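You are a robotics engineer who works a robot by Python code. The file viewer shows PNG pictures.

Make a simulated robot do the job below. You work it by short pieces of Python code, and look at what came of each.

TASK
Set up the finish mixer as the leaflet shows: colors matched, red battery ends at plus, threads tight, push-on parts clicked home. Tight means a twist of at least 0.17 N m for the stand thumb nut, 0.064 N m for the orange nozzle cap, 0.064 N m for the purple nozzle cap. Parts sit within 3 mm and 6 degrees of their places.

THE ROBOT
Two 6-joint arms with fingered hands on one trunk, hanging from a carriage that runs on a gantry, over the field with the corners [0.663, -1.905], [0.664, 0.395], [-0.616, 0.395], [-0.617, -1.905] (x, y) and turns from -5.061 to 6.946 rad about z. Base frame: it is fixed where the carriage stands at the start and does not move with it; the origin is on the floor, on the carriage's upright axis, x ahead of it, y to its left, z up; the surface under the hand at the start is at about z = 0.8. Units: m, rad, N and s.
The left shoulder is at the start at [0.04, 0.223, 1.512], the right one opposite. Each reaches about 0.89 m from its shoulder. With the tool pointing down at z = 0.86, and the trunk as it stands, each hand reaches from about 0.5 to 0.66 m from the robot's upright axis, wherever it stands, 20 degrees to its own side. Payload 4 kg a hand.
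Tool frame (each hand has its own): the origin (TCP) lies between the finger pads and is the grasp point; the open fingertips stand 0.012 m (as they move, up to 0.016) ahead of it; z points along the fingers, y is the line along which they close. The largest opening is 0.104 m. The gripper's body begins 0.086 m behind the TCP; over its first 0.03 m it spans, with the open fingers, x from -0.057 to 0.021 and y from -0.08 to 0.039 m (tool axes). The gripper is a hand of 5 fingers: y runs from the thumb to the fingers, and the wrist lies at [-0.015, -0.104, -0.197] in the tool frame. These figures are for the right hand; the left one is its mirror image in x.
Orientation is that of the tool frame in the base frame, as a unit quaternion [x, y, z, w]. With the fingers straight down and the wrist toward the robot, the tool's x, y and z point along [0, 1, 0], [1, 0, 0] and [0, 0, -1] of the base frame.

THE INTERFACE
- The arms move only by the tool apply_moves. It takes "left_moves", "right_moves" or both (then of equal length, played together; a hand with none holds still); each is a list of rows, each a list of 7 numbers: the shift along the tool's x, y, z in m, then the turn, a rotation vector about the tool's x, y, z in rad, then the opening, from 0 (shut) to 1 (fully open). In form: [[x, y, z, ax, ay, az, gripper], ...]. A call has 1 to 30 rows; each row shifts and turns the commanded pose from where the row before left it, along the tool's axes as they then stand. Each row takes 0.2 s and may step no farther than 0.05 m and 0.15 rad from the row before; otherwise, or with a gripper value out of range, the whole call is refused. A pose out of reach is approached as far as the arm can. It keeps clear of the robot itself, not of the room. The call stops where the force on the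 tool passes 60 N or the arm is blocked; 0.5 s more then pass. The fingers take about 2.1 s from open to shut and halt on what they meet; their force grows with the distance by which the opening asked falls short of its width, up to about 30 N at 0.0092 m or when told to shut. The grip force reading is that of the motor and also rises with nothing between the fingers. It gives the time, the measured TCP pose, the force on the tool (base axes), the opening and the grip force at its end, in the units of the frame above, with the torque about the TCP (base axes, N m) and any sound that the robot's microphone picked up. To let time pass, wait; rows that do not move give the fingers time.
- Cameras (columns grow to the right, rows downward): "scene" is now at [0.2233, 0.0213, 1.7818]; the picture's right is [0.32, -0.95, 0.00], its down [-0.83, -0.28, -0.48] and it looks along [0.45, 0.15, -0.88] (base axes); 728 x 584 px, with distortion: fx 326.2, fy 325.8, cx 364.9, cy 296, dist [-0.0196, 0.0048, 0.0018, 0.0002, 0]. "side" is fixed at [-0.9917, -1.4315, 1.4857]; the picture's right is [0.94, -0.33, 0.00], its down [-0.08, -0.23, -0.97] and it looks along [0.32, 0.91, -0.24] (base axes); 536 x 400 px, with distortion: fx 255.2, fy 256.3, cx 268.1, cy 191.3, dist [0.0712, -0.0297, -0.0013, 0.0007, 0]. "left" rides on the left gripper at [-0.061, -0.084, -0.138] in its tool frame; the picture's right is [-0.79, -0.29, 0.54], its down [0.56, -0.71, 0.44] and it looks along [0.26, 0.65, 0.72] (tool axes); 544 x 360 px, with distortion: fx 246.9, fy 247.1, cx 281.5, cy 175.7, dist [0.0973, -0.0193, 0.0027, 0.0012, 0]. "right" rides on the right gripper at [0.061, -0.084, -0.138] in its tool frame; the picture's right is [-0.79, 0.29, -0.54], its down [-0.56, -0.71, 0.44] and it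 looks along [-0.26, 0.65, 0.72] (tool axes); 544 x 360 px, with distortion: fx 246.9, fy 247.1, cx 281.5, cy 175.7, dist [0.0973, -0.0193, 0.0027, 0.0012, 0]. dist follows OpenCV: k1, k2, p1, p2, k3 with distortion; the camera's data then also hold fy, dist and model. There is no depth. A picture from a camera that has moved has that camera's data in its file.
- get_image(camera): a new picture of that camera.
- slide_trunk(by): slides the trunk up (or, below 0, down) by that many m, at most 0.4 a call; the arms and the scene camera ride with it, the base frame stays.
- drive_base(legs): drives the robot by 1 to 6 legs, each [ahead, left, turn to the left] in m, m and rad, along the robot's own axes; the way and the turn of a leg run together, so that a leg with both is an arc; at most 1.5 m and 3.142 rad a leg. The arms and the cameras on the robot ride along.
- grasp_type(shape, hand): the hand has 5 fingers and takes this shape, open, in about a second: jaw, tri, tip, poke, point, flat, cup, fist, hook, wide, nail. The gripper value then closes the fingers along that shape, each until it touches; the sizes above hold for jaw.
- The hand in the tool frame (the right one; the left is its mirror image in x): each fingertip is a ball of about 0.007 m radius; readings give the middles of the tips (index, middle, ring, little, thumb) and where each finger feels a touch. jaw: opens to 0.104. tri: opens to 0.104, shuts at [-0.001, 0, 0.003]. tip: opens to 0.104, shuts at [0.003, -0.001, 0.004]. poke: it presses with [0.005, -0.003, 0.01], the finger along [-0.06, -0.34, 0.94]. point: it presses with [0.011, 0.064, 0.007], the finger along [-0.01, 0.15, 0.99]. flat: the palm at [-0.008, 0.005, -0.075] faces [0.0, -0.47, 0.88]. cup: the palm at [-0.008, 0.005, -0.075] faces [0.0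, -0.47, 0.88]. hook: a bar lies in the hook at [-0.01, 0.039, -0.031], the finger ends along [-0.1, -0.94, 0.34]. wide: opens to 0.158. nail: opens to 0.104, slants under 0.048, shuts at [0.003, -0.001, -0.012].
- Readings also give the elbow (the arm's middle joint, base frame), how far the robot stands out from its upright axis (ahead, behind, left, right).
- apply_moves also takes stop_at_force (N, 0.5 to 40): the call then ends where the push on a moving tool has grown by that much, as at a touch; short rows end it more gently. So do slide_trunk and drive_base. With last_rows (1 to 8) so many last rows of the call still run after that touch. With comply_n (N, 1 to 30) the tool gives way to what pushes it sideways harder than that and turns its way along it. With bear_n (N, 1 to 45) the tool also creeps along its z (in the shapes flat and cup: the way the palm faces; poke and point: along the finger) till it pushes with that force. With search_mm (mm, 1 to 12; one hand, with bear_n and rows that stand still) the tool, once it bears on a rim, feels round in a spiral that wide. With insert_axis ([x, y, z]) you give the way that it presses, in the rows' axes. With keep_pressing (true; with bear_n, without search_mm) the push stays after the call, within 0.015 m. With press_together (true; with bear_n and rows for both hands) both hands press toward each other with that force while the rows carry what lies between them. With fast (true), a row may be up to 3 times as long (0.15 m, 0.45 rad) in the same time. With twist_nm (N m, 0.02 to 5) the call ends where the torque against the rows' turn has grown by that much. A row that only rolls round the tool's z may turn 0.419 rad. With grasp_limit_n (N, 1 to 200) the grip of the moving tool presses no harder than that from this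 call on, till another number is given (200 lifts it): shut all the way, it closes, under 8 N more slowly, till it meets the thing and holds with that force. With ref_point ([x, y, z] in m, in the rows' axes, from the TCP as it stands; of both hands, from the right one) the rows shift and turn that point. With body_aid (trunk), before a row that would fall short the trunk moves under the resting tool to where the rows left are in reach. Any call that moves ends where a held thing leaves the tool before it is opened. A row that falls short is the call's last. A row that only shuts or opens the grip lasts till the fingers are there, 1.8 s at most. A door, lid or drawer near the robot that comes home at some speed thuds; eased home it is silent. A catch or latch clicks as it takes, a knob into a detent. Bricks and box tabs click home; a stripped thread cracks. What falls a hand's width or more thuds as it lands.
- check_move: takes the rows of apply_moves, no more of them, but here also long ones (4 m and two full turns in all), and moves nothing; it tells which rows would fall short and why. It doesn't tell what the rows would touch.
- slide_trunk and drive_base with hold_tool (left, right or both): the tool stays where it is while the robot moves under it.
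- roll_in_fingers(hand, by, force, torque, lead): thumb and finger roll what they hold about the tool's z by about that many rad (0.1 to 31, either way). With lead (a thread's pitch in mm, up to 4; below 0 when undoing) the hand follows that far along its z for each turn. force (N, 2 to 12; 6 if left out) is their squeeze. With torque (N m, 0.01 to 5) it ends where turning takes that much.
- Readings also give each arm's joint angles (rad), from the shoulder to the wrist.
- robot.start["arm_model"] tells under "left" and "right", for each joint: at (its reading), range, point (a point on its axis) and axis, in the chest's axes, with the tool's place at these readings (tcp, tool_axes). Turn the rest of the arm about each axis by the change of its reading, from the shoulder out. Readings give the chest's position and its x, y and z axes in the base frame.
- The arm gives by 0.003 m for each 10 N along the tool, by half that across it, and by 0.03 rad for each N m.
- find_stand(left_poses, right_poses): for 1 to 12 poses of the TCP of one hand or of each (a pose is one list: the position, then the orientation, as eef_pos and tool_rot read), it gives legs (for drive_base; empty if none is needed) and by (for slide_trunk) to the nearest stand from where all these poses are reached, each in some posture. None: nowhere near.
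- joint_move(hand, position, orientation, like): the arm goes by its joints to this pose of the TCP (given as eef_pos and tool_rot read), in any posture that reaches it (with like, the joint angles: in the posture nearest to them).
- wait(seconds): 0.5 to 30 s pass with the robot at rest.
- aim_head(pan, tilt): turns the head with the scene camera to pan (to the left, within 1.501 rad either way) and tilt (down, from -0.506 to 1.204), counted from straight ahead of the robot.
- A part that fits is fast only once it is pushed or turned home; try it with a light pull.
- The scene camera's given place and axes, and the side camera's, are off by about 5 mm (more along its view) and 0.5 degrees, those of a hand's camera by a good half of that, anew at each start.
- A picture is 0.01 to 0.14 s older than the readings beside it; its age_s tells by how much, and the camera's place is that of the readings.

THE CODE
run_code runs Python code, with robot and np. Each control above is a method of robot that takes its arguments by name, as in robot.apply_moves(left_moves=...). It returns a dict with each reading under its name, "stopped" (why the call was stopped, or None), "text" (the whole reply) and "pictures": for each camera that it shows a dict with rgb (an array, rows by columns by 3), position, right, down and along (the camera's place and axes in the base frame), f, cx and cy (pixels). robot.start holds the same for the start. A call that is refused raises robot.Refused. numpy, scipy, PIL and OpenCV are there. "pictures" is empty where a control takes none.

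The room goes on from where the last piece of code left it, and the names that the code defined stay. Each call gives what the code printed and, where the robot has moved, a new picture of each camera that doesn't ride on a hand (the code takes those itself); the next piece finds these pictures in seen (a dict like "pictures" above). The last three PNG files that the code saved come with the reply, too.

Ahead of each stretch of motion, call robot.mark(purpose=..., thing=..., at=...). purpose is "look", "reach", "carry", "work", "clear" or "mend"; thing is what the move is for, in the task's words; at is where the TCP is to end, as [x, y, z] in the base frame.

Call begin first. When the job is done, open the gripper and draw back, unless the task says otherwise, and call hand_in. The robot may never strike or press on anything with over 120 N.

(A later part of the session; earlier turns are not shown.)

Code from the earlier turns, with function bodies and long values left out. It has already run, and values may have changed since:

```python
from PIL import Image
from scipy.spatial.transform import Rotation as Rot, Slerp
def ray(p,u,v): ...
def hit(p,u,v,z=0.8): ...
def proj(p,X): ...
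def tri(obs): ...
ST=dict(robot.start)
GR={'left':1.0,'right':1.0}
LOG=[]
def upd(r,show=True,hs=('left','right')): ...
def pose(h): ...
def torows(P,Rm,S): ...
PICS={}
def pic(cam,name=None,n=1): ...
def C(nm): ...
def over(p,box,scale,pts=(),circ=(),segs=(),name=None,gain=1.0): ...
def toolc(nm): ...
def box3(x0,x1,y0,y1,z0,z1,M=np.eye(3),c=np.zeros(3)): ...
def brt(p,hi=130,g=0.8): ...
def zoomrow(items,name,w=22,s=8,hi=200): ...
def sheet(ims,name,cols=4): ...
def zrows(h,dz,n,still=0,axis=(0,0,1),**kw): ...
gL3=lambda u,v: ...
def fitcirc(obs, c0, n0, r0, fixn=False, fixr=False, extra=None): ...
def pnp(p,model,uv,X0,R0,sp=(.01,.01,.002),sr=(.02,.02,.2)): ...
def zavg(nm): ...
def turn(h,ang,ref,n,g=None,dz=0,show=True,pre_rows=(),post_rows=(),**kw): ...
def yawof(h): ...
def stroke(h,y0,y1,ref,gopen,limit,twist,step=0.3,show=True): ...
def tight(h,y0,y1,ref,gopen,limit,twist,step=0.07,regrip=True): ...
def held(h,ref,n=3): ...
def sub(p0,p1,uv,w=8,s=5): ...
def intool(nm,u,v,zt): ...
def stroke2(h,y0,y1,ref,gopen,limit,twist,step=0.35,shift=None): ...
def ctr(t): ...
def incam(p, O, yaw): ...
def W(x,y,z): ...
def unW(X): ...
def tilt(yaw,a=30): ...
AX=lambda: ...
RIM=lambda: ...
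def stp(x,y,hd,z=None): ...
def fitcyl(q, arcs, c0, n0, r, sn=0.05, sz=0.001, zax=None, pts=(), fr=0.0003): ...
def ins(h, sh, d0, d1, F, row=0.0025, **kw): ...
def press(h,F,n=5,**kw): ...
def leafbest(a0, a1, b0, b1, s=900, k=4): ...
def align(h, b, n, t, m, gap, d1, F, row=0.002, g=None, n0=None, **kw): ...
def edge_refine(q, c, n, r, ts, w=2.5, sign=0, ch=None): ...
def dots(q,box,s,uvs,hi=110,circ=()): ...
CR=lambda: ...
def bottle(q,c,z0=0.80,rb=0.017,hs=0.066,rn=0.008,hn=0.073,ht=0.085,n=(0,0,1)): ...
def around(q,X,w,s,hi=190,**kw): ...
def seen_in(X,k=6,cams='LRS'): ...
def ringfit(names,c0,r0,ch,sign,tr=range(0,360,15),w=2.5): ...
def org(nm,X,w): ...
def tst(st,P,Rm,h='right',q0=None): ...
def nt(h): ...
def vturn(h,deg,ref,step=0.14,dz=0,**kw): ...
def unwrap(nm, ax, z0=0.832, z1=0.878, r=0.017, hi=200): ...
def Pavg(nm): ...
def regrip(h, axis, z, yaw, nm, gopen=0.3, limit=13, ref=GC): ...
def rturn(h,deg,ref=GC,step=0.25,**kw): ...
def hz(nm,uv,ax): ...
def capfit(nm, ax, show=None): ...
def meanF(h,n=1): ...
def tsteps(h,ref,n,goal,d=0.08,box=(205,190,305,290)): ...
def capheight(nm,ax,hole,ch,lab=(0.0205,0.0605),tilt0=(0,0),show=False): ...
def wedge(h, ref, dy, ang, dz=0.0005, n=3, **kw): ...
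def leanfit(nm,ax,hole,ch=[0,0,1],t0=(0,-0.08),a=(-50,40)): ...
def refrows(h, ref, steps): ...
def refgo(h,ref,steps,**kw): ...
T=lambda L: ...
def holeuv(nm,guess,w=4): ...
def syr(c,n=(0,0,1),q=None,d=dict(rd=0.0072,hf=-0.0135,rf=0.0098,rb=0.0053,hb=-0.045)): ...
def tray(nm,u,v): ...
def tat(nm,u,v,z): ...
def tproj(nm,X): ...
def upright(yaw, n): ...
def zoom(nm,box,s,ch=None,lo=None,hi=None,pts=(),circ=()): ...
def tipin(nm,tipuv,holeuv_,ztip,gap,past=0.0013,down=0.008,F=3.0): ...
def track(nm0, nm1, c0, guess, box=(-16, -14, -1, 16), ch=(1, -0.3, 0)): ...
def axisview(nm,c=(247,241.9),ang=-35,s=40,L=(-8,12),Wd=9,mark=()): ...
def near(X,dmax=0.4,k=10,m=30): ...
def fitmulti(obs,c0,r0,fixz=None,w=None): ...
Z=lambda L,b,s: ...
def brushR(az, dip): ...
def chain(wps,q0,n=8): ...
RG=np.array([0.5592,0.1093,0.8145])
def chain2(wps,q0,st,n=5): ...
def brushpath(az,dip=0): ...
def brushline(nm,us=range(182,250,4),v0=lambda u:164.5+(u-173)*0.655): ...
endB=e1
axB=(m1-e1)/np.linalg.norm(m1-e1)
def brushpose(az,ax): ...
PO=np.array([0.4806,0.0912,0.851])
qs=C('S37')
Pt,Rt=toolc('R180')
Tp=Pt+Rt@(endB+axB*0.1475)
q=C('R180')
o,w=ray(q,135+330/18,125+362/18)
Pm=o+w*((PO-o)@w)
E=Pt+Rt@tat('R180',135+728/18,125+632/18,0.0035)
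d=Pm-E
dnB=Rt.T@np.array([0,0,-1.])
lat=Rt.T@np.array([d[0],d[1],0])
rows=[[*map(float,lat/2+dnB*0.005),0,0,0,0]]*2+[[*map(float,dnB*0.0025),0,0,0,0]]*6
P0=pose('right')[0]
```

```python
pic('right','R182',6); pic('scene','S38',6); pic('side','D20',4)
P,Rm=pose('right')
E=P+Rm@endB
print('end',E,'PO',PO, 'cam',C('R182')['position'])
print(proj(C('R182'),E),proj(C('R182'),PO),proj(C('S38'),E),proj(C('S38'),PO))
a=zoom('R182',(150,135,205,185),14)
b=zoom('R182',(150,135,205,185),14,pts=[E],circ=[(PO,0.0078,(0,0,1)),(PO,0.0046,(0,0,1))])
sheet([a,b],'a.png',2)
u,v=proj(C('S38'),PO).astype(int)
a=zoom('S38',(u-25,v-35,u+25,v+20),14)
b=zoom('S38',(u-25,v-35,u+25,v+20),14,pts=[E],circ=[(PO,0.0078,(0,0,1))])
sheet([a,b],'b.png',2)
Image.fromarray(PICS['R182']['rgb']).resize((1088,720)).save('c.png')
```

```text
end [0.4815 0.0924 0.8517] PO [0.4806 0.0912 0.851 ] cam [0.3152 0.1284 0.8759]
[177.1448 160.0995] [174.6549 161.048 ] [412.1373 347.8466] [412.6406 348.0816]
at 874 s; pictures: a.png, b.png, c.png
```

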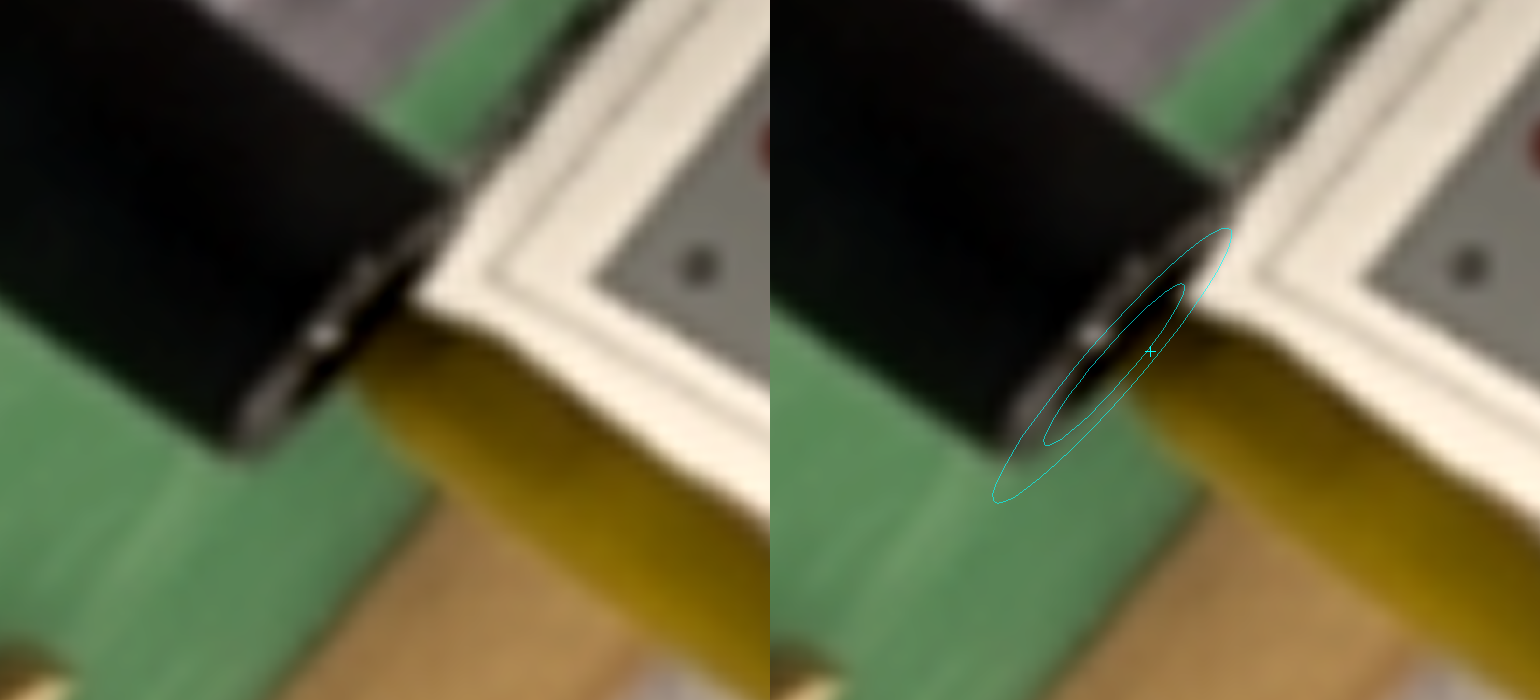

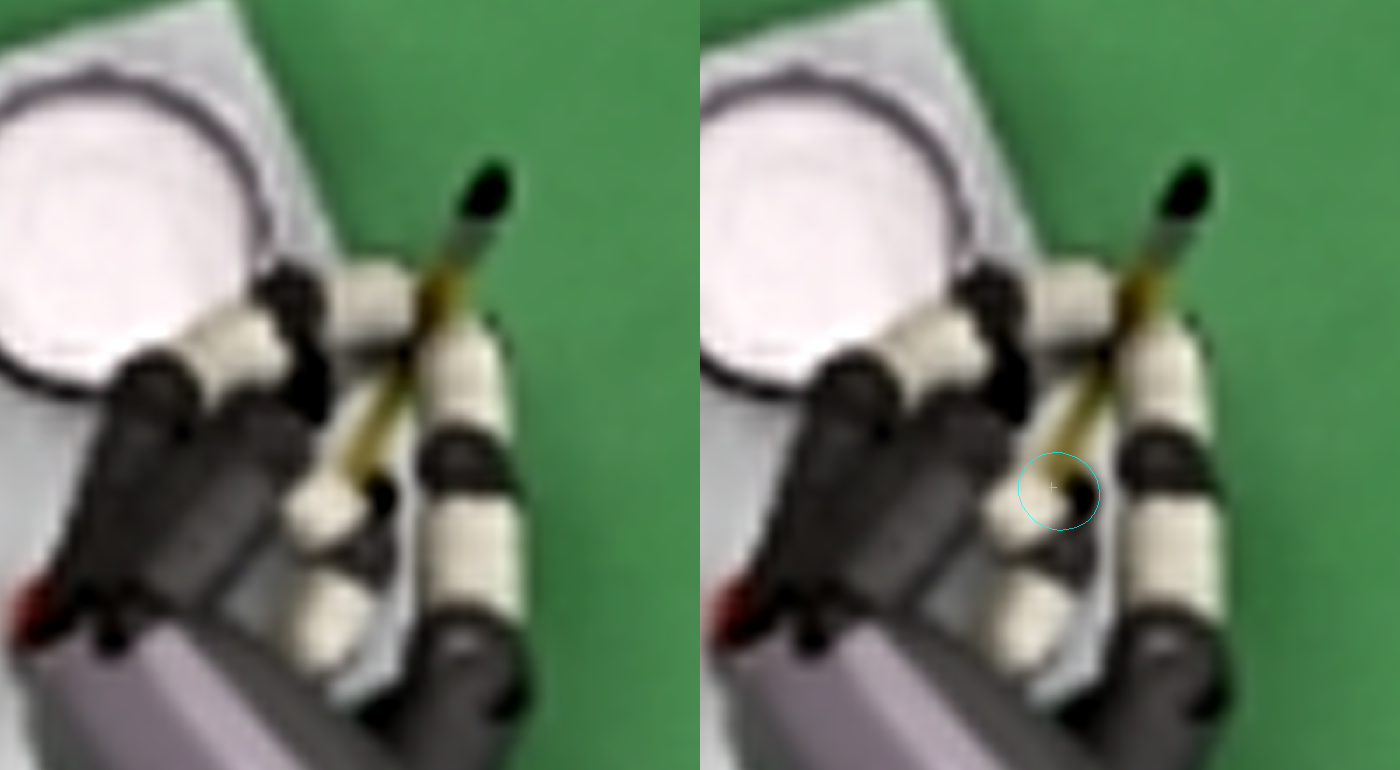

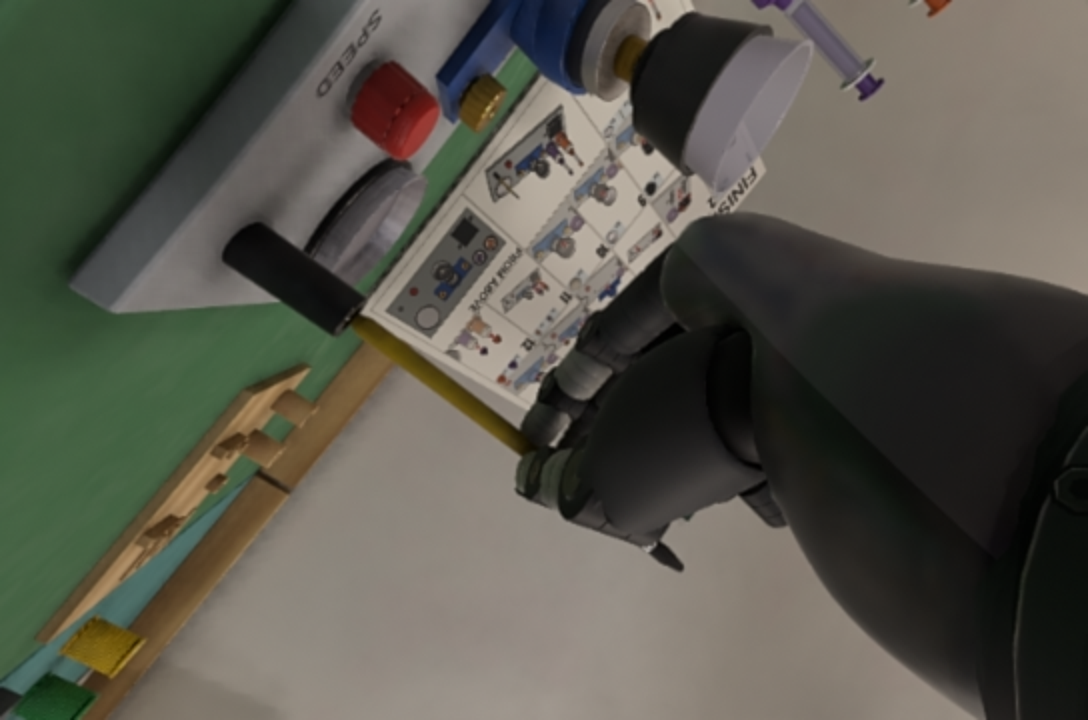

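```python
ims=[]
for nm in ['R180','R182']:
    ims.append(over(brt(C(nm),70,0.7),(160,142,196,178),20))
ims.append(zoom('R180',(160,142,196,178),20,ch=(1,0,-1),lo=-5,hi=40))
ims.append(zoom('R182',(160,142,196,178),20,ch=(1,0,-1),lo=-5,hi=40))
sheet(ims,'a.png',2)
for nm in ['R179','R180','R181','R182']:
    if nm in PICS: print(nm,PICS[nm]['tool'][0],np.round(C(nm)['position'],4))
print(dnB)
```

```text
R179 [ 0.6755 -0.1105  0.863 ] [ 0.5887 -0.0505  1.0064]
R180 [0.4776 0.0968 0.9427] [0.3137 0.1283 0.89  ]
R181 [0.4803 0.096  0.9293] [0.3152 0.1284 0.8759]
R182 [0.4803 0.096  0.9293] [0.3152 0.1284 0.8759]
[ 0.9977  0.0681 -0.0005]
at 874 s; pictures: a.png
```

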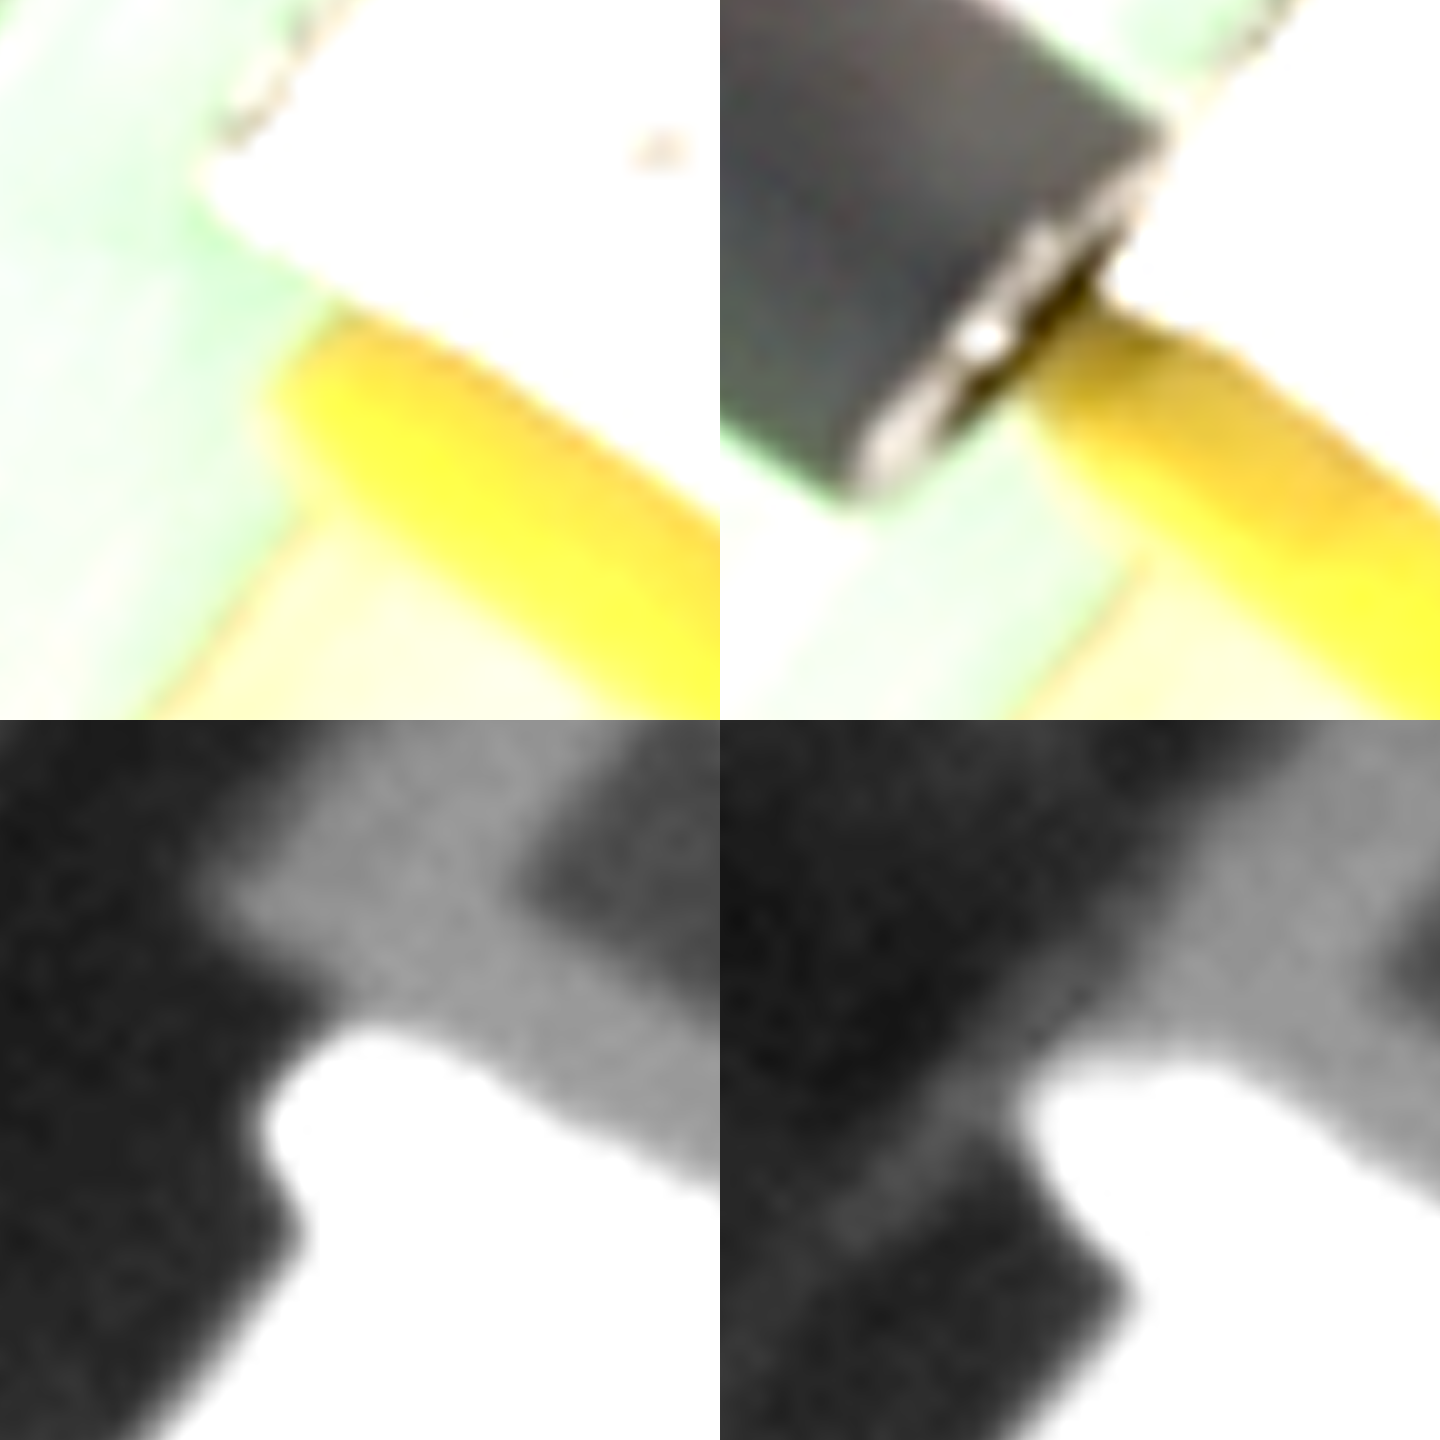

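```python
for nm in ['S35','S36','S37','S38']:
    c=C(nm);print(nm,np.round(c['position'],4),np.round(c['along'],4),proj(c,PO),PICS[nm]['base'])
ims=[]
for nm in ['S36','S37','S38']:
    u,v=np.round(proj(C(nm),PO)).astype(int)
    ims.append(zoom(nm,(u-14,v-26,u+14,v+12),18,circ=[(PO,0.0078,(0,0,1))]))
sheet(ims,'a.png',3)
```

```text
S35 [0.2352 0.476  1.6878] [ 0.4737 -0.0062 -0.8807] [509.0554 364.6186] [0.0322, 0.3897, 0.597]
S36 [0.2495 0.3139 1.6878] [ 0.4453 -0.1619 -0.8806] [412.786  348.0077] [0.0263, 0.301, 0.257]
S37 [0.2494 0.3135 1.6878] [ 0.4452 -0.162  -0.8807] [412.6297 347.9593] [0.0262, 0.3006, 0.257]
S38 [0.2495 0.3135 1.6878] [ 0.4454 -0.1621 -0.8806] [412.6406 348.0816] [0.0262, 0.3006, 0.257]
at 874 s; pictures: a.png
```

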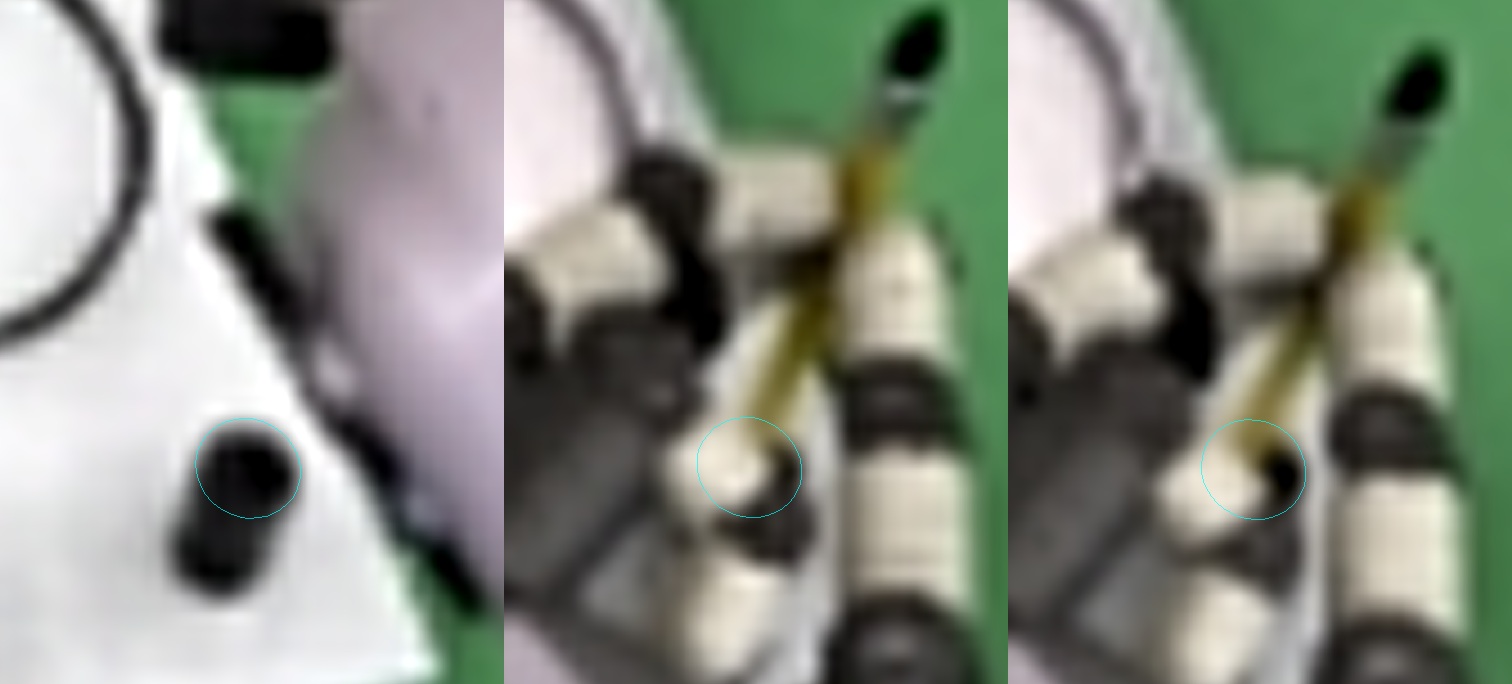

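```python
def ycent(nm,pts0,dirn,half,thr,ch=(0.5,0.5,-1)):
    from scipy.ndimage import map_coordinates
    a=PICS[nm]['rgb'].astype(float)@np.array(ch);n=np.array([-dirn[1],dirn[0]]);n=n/np.linalg.norm(n);out=[]
    for p in pts0:
        t=np.linspace(-half,half,61);Q=p+t[:,None]*n;w=np.clip(map_coordinates(a,[Q[:,1],Q[:,0]],order=1)-thr,0,None)
        out.append((p+n*(w@t/w.sum()),w.max()) if w.sum()>0 else (p,0))
    return out
cS=C('S38');cR=C('R182')
up=Rm@axB
for h in [0.012,0.02,0.028,0.036,0.044,0.1,0.105]:
    p=proj(cS,E+up*h);d=proj(cS,E+up*(h+.01))-p
    (q,w),=ycent('S38',[p],d,3,35);print('S',h,p,q,round(w),np.round(q-p,2))
for h in [0.008,0.02,0.03,0.04,0.05,0.06]:
    p=proj(cR,E+up*h);d=proj(cR,E+up*(h+.01))-p
    (q,w),=ycent('R182',[p],d,10,60,ch=(1,0.3,-1.3));print('R',h,p,q,round(w),np.round(q-p,2))
a=zoom('S38',(400,320,430,360),20,pts=[E+up*h for h in (0,0.03,0.06,0.1,0.125,0.148)])
b=zoom('R182',(155,140,275,240),8,pts=[E+up*h for h in (0,0.02,0.04,0.06)]+[PO,PO-[0,0,0.036]])
sheet([a,b],'a.png',2)
```

```text
S 0.012 [412.7617 346.2957] [412.7617 346.2957] 0 [0. 0.]
S 0.02 [413.1864 345.2407] [413.0159 345.172 ] 2 [-0.17 -0.07]
S 0.028 [413.6181 344.1682] [413.6181 344.1682] 0 [0. 0.]
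S 0.036 [414.057 343.078] [414.057 343.078] 0 [0. 0.]
S 0.044 [414.5032 341.9695] [414.5032 341.9695] 0 [0. 0.]
S 0.1 [417.848  333.6578] [418.831  334.0532] 5 [0.98 0.4 ]
S 0.105 [418.1669 332.865 ] [419.0341 333.2139] 5 [0.87 0.35]
R 0.008 [188.1017 167.9038] [186.854  169.6483] 32 [-1.25  1.74]
R 0.02 [203.9288 179.2287] [203.2172 180.218 ] 37 [-0.71  0.99]
R 0.03 [216.6142 188.3536] [215.7716 189.5193] 37 [-0.84  1.17]
R 0.04 [228.8903 197.2275] [227.8371 198.6774] 37 [-1.05  1.45]
R 0.05 [240.7988 205.8785] [239.3989 207.7962] 34 [-1.4   1.92]
R 0.06 [252.3781 214.3317] [250.5525 216.8204] 26 [-1.83  2.49]
at 874 s; pictures: a.png
```

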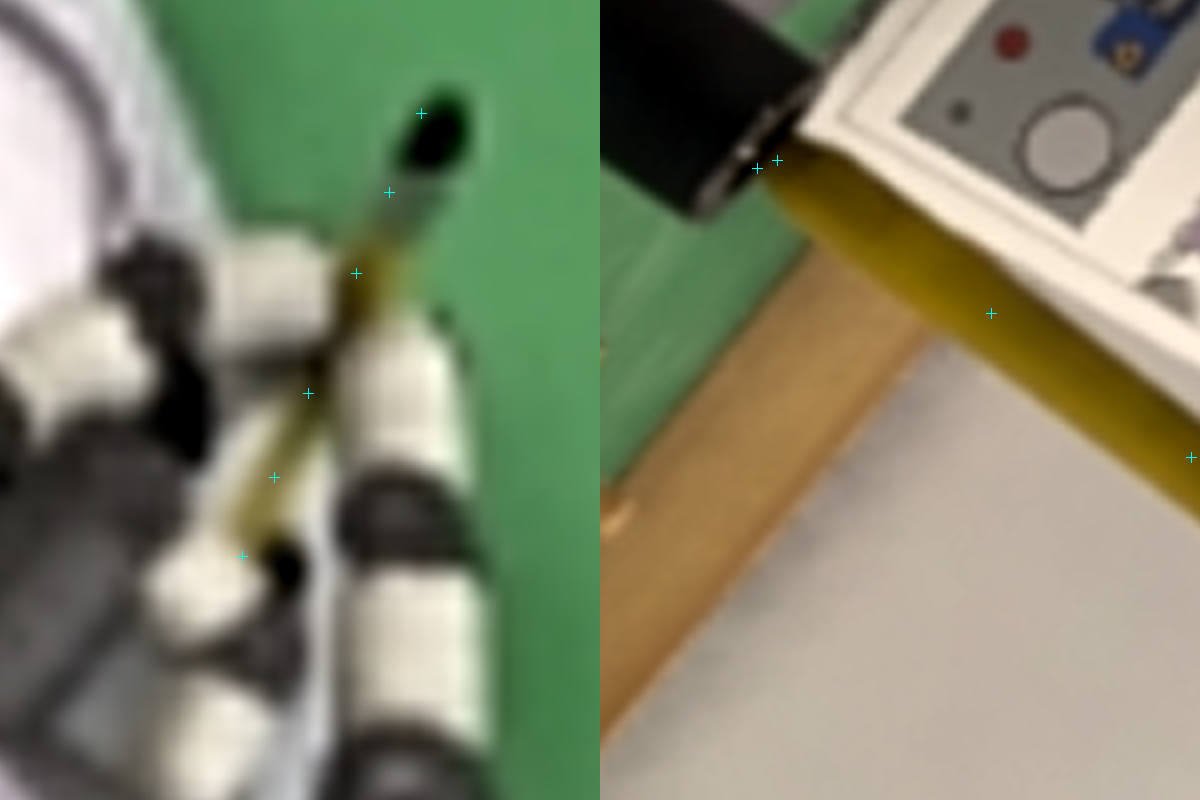

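```python
P,Rm=pose('right')
rayh=np.array([0.975,-0.22,0])
ax=np.cross([0,0,1.],rayh)   # top moves along +ray, end along -ray
Rw=Rot.from_rotvec(ax*np.radians(1.5)).as_matrix()
sh=np.array([-0.0038,0.0004,0])-(Rw@(Rm@endB)-Rm@endB)*[1,1,0]
print(sh)
robot.mark(purpose='mend',thing='brush',at=[float(x) for x in P+sh+[0,0,-0.008]])
S=[(P+[0,0,0.0025],Rm,GR['right']),(P+sh*0.6+[0,0,0.003],Rot.from_rotvec(ax*np.radians(0.9)).as_matrix()@Rm,GR['right']),(P+sh+[0,0,0.0025],Rw@Rm,GR['right'])]
upd(robot.apply_moves(right_moves=torows(P,Rm,S)),hs=('right',))
pic('right','R183',3)
P2,R2=pose('right');dnB=R2.T@np.array([0,0,-1.]);print('dnB',dnB, 'end',P2+R2@endB)
zrows('right',0.010,5,axis=dnB,stop_at_force=2)
pic('right','R184',3)
sheet([zoom('R183',(145,130,205,185),12),zoom('R184',(145,130,205,185),12)],'a.png',2)
```

```text
[-0.0018 -0.      0.    ]
t 874.5 stopped: None | right joints allow a turn about the tool's z of: [1.92, -0.175]
  right P [0.4788 0.0962 0.9299] rot [-85.3 -32.7  39.7] F [-0.7, -0.4, 0.1] T [-0.01, -0.04, -0.02] gap 0.0015 grip 12.8
    right_touch: [[0.0058, 0.0023, 0.0063], [-0.0089, 0.001, 0.0052], -, -, [-0.0005, -0.0043, 0.0045]]
dnB [0.997  0.0745 0.0188] end [0.4788 0.0933 0.8522]
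t 875.7 stopped: stopped in row 3 (right hand): the force on the tool changed by as much as was asked; the commanded pose now lies on the row's line, as far along as the tool got | right joints allow a turn about the tool's z of: [1.92, -0.175] | heard: thud | stopped in row 3 (right hand): the force on the tool changed by as much as was asked; the commanded pose now lies on the row's line, as far along as the tool got
  right P [0.4766 0.096  0.928 ] rot [-85.3 -32.7  39.7] F [0.5, -0.1, 1.0] T [0.0, 0.02, -0.01] gap 0.0 grip 12.9
at 876 s; pictures: scene, side, a.png
```

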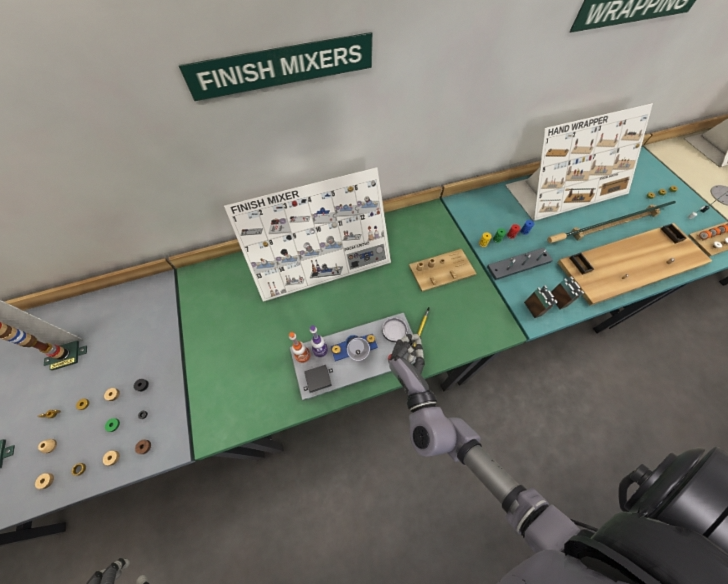

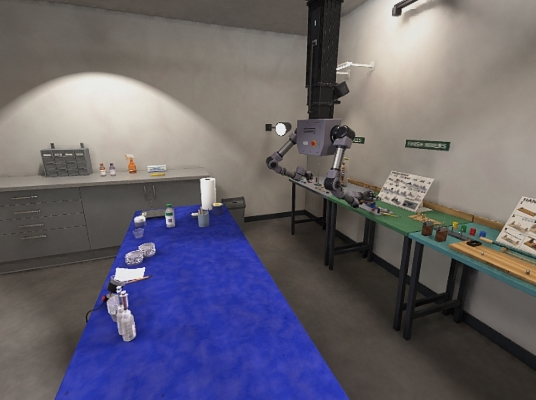

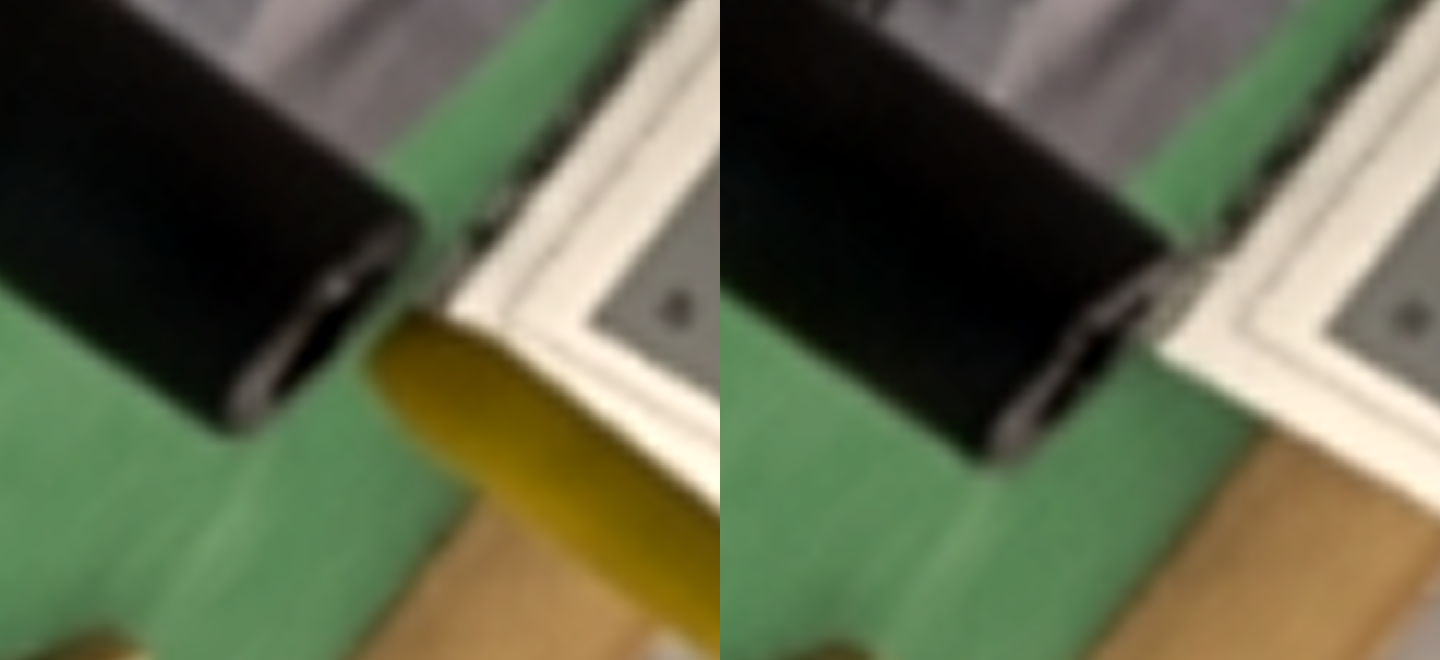

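```python
pic('scene','S39',6)
a=zoom('S39',(370,290,460,380),11)
b=Image.fromarray(PICS['R184']['rgb']).resize((1088,720))
a.save('a.png');b.save('b.png')
print(ST['right_joint angles'] if 'right_joint angles' in ST else [k for k in ST])
```

```text
[-0.443, 0.052, 0.0, 1.492, -2.363, -0.581, 0.908]
at 876 s; pictures: a.png, b.png
```

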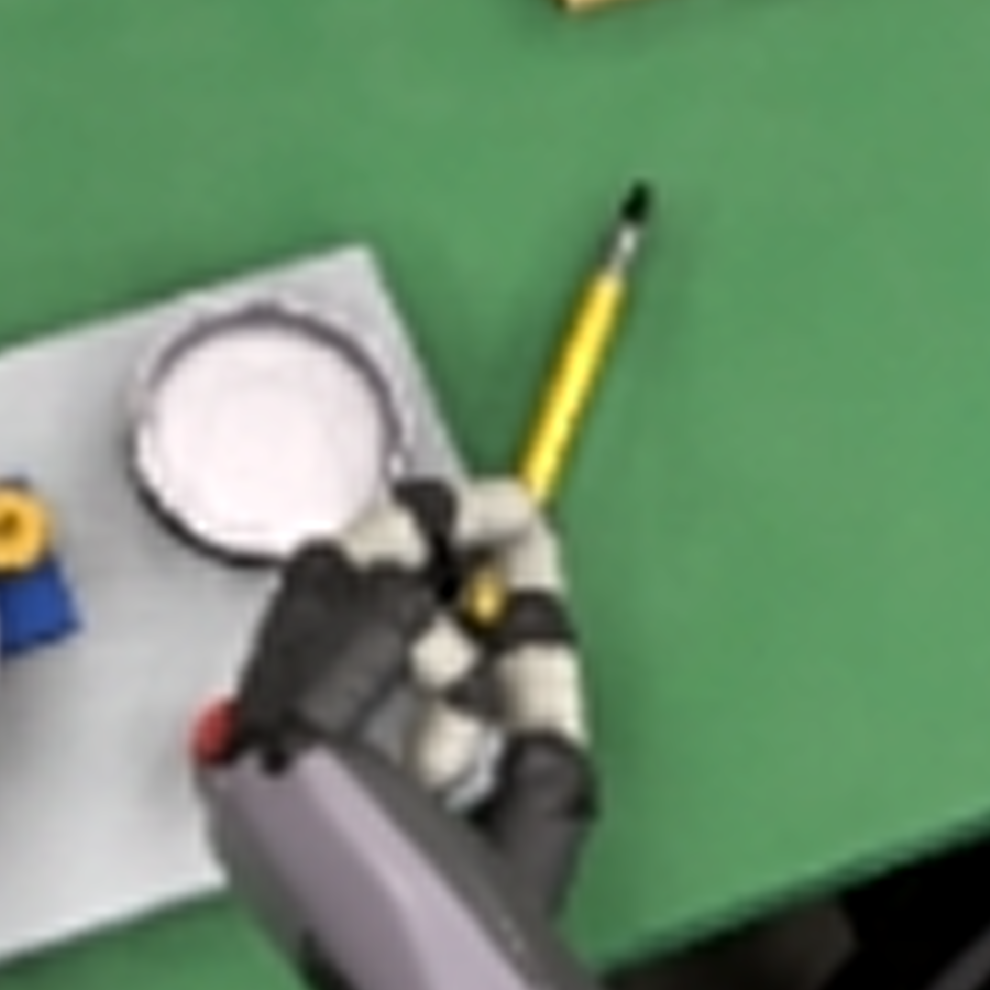

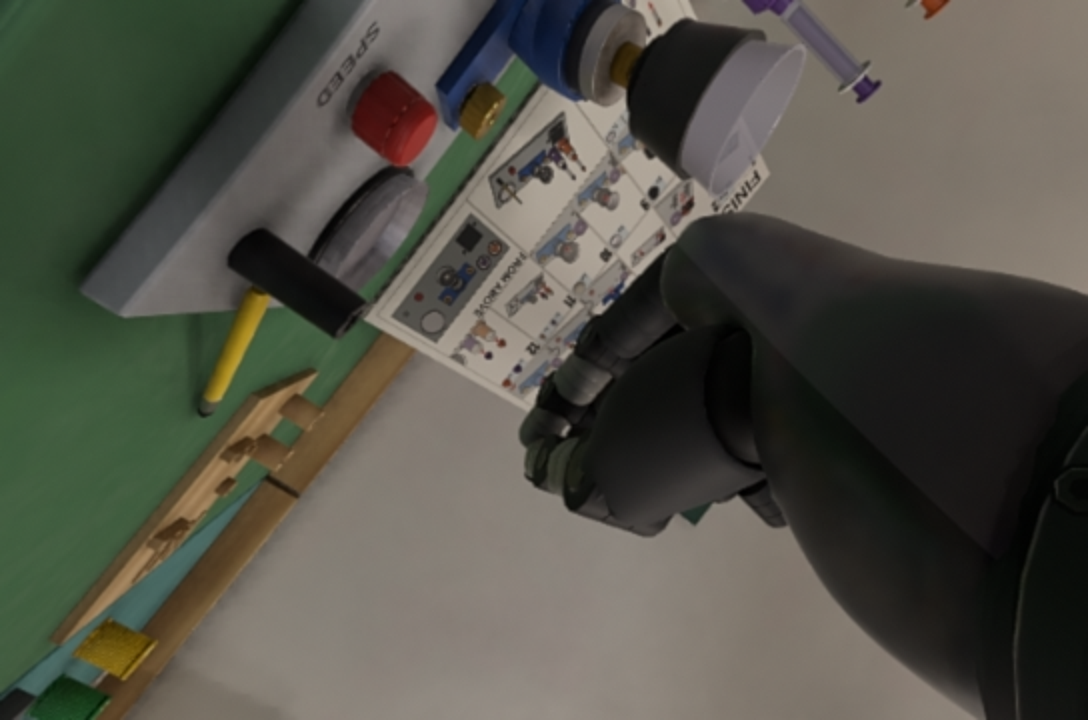

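```python
for L in LOG[-14:]:
    tl=[l for l in L['text'].split('\n') if l.startswith('right_touch')]
    print(L.get('t'),L.get('right_eef_pos'),np.round(L.get('right_tool_rot'),3),'gap',L.get('right_finger_gap'),'gf',L.get('right_grip_force'),tl,[L['right_fingertips'][i] for i in (0,1,4)],L.get('right_shape'),L.get('robot x, y, heading'))
a=zoom('R184',(85,115,165,220),9)
b=zoom('S39',(405,300,440,352),18)
sheet([a,b],'a.png',2)
```

```text
852.6 [0.5048, -0.1053, 0.8142] [ 0.608  0.794  0.    -0.001] gap 0.0885 gf 0.0 [] [[0.0095, 0.0514, 0.0034], [-0.0105, 0.0519, 0.0037], [0.0002, -0.0518, 0.0037]] tri [0.0262, 0.3006, 0.257]
854.5 [0.5049, -0.1052, 0.8143] [ 0.608  0.794  0.    -0.001] gap 0.0627 gf 7.7 ['right_touch: [[0.0095, 0.0332, 0.002], [-0.0077, 0.033, 0.0016], -, -, [-0.0006, -0.0337, 0.0014]]'] [[0.0085, 0.0388, 0.0039], [-0.0096, 0.0382, 0.0048], [-0.0002, -0.0382, 0.0025]] tri [0.0262, 0.3006, 0.257]
856.7 [0.5601, 0.1101, 0.8417] [ 0.343  0.939 -0.001  0.002] gap 0.0615 gf 8.4 ['right_touch: [[0.0088, 0.0346, 0.002], [-0.0077, 0.0324, 0.0019], -, -, [0.0006, -0.0333, 0.0004]]'] [[0.0085, 0.0388, 0.0039], [-0.0096, 0.0382, 0.0048], [-0.0002, -0.0382, 0.0025]] tri [0.0262, 0.3006, 0.257]
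858.7 [0.5592, 0.1095, 0.8289] [0.343 0.939 0.    0.002] gap 0.0615 gf 8.1 ['right_touch: [[0.0091, 0.0348, 0.0029], [-0.0083, 0.0327, 0.0031], -, -, [-0.0006, -0.0336, 0.0007]]'] [[0.0085, 0.0388, 0.0039], [-0.0096, 0.0382, 0.0048], [-0.0002, -0.0382, 0.0025]] tri [0.0262, 0.3006, 0.257]
859.4 [0.5592, 0.1098, 0.8272] [0.344 0.939 0.002 0.003] gap 0.0615 gf 8.1 ['right_touch: [[0.0085, 0.0345, 0.0036], [-0.0096, 0.0339, 0.0041], -, -, [0.0002, -0.0342, 0.0019]]'] [[0.0085, 0.0388, 0.0039], [-0.0096, 0.0382, 0.0048], [-0.0002, -0.0382, 0.0025]] tri [0.0262, 0.3006, 0.257]
860.3 [0.5583, 0.1091, 0.827] [0.344 0.939 0.002 0.002] gap 0.0659 gf 0.0 [] [[0.0096, 0.0424, 0.0029], [-0.0098, 0.0399, 0.0047], [-0.0009, -0.0415, 0.0027]] tri [0.0262, 0.3006, 0.257]
863.0 [0.6772, -0.1081, 0.8574] [ 0.707  0.708 -0.004  0.   ] gap 0.0327 gf 4.2 [] [[0.0073, 0.0211, 0.0034], [-0.0099, 0.0237, 0.004], [0.0006, -0.0238, 0.0034]] tri [0.0262, 0.3007, 0.257]
864.9 [0.6746, -0.1082, 0.8244] [ 0.705  0.709 -0.003  0.002] gap 0.0267 gf 0.0 [] [[0.0072, 0.0198, 0.0043], [-0.0099, 0.0201, 0.0038], [0.0007, -0.0209, 0.0028]] tri [0.0262, 0.3006, 0.257]
866.8 [0.6761, -0.1089, 0.8254] [ 0.705  0.709 -0.003  0.002] gap 0.003 gf 9.3 ['right_touch: [[0.0059, 0.0035, 0.0038], [-0.0095, 0.002, 0.0037], -, -, [0.0003, -0.0042, 0.0043]]'] [[0.0067, 0.0073, 0.0036], [-0.0101, 0.0068, 0.0041], [-0.0002, -0.0092, 0.0025]] tri [0.0262, 0.3006, 0.257]
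867.8 [0.6755, -0.1105, 0.863] [ 0.706  0.708 -0.004  0.002] gap 0.0022 gf 13.0 ['right_touch: [[0.0062, 0.0019, 0.0045], [-0.0095, 0.0005, 0.0048], -, -, [0.0, -0.0048, 0.0042]]'] [[0.0067, 0.0073, 0.0036], [-0.0096, 0.0057, 0.0033], [-0.0002, -0.0092, 0.0025]] tri [0.0262, 0.3006, 0.257]
872.0 [0.4776, 0.0968, 0.9427] [ 0.24   0.666 -0.286  0.646] gap 0.0022 gf 13.1 ['right_touch: [[0.0061, 0.0028, 0.005], [-0.01, 0.001, 0.0055], -, -, [-0.0001, -0.0032, 0.0046]]'] [[0.0067, 0.0073, 0.0036], [-0.0096, 0.0057, 0.0033], [-0.0002, -0.0092, 0.0025]] tri [0.0262, 0.3006, 0.257]
873.6 [0.4803, 0.096, 0.9293] [ 0.24   0.666 -0.286  0.646] gap 0.0015 gf 12.5 ['right_touch: [[0.0059, 0.0028, 0.0055], [-0.0107, 0.0008, 0.0061], -, -, [0.0, -0.0038, 0.0049]]'] [[0.0067, 0.0073, 0.0036], [-0.0096, 0.0057, 0.0033], [0.0011, -0.0091, 0.0027]] tri [0.0262, 0.3006, 0.257]
874.5 [0.4788, 0.0962, 0.9299] [ 0.241  0.672 -0.285  0.64 ] gap 0.0015 gf 12.8 ['right_touch: [[0.0058, 0.0023, 0.0063], [-0.0089, 0.001, 0.0052], -, -, [-0.0005, -0.0043, 0.0045]]'] [[0.0067, 0.0073, 0.0036], [-0.0108, 0.0058, 0.0052], [0.0011, -0.0091, 0.0027]] tri [0.0262, 0.3006, 0.257]
875.7 [0.4766, 0.096, 0.928] [ 0.241  0.672 -0.285  0.64 ] gap 0.0 gf 12.9 [] [[0.0064, 0.0053, 0.0028], [-0.0101, 0.0023, 0.0018], [0.0004, -0.0037, 0.0006]] tri [0.0262, 0.3006, 0.257]
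at 876 s; pictures: a.png
```

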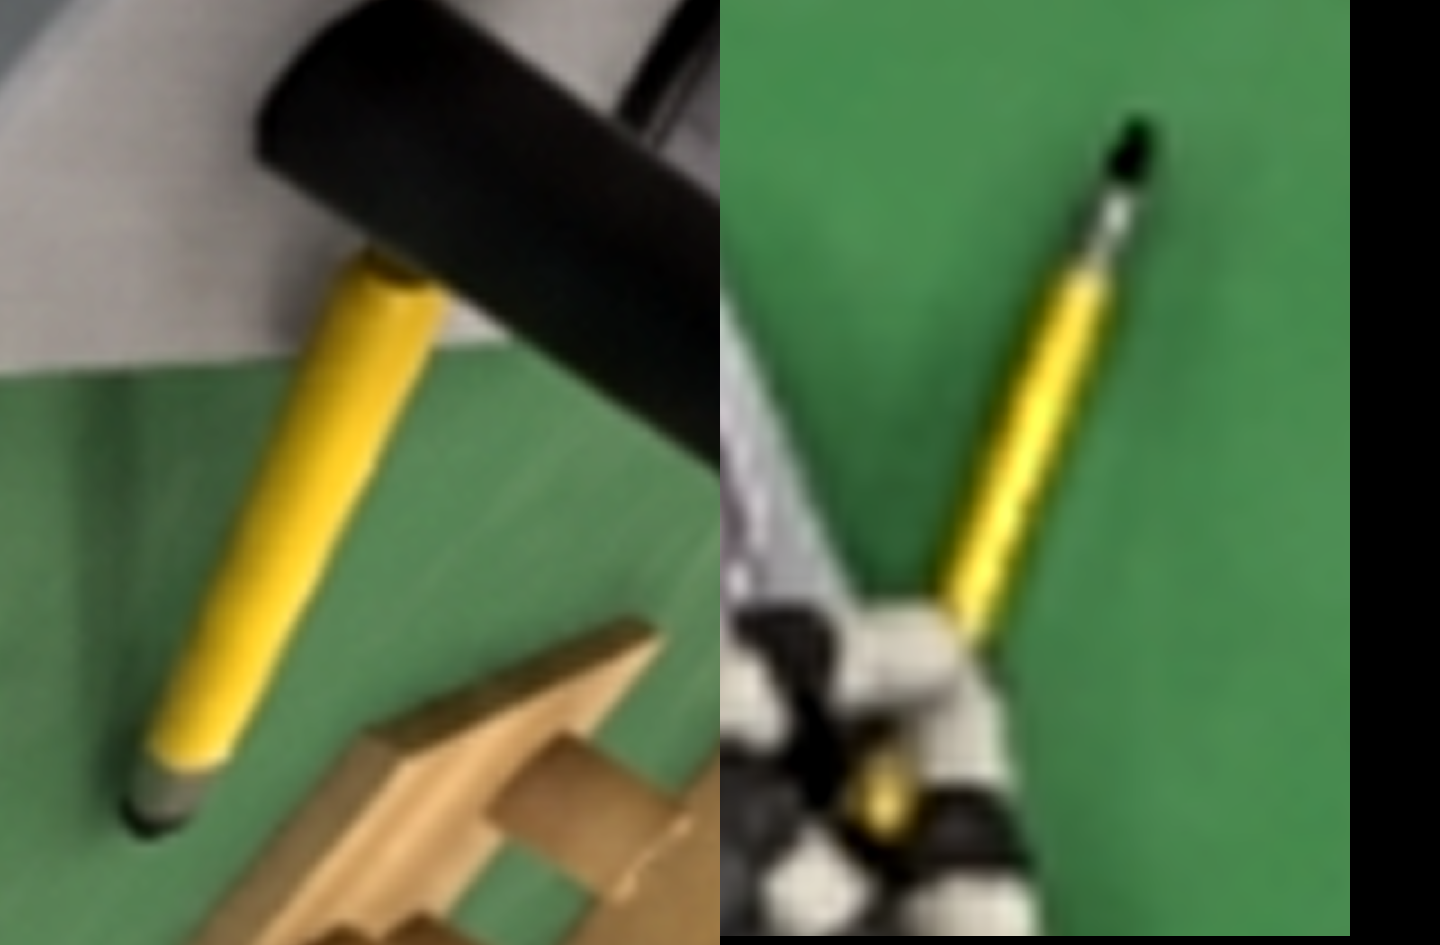

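```python
cS=C('S39');cR=C('R184')
Eb,e1=tri([(cS,414.2,346.2),(cR,129.4,144.4)]);Fb,e2=tri([(cS,425.6,314.7),(cR,105.9,198.9)])
print(Eb,e1,Fb,e2,np.linalg.norm(Fb-Eb))
d=(Fb-Eb)/np.linalg.norm(Fb-Eb);print(d,np.degrees(np.arctan2(d[1],d[0])),np.degrees(np.arcsin(d[2])))
Tb=Eb+d*0.148;print('tip',Tb,hit(cS,428.4,306.4,0.802) if True else 0)
# plate edge
for uv in [(85,156.6),(110,155.2),(140,153.3)]: print('edge R',hit(cR,*uv,0.8145))
print('edge S',hit(cS,370+365/11,290+245/11,0.8145),hit(cS,370+465/11,290+475/11,0.8145))
# post from R184
print('post base',hit(cR,124,125,0.8145))
a=zoom('R184',(85,105,195,220),8,pts=[Eb,Fb,Tb,Eb+d*0.06],circ=[(PO,0.0078,(0,0,1)),(PO-[0,0,0.0365],0.0078,(0,0,1))])
b=zoom('S39',(400,300,440,352),18,pts=[Eb,Fb,Tb,Eb+d*0.06])
sheet([a,b],'a.png',2)
print(ST['right_fingertips'])
```

```text
[0.4924 0.0785 0.8215] [0.0013, 0.0013] [0.575  0.0019 0.8083] [0.0003, 0.0003] 0.11346174580912913
[ 0.7284 -0.6751 -0.1165] -42.82617270184796 -6.692440006255567
tip [ 0.6002 -0.0215  0.8042] [ 0.6001 -0.0196  0.802 ]
edge R [0.4719 0.0657 0.8145]
edge R [0.4981 0.065  0.8145]
edge R [0.5459 0.064  0.8145]
edge S [0.602  0.0639 0.8145] [0.532  0.0648 0.8145]
post base [0.4857 0.0897 0.8145]
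[[0.0064, 0.0053, 0.0028], [-0.0101, 0.0023, 0.0018], [-0.027, -0.0038, -0.0661], [-0.0427, -0.0068, -0.0693], [0.0004, -0.0037, 0.0006]]
at 876 s; pictures: a.png
```

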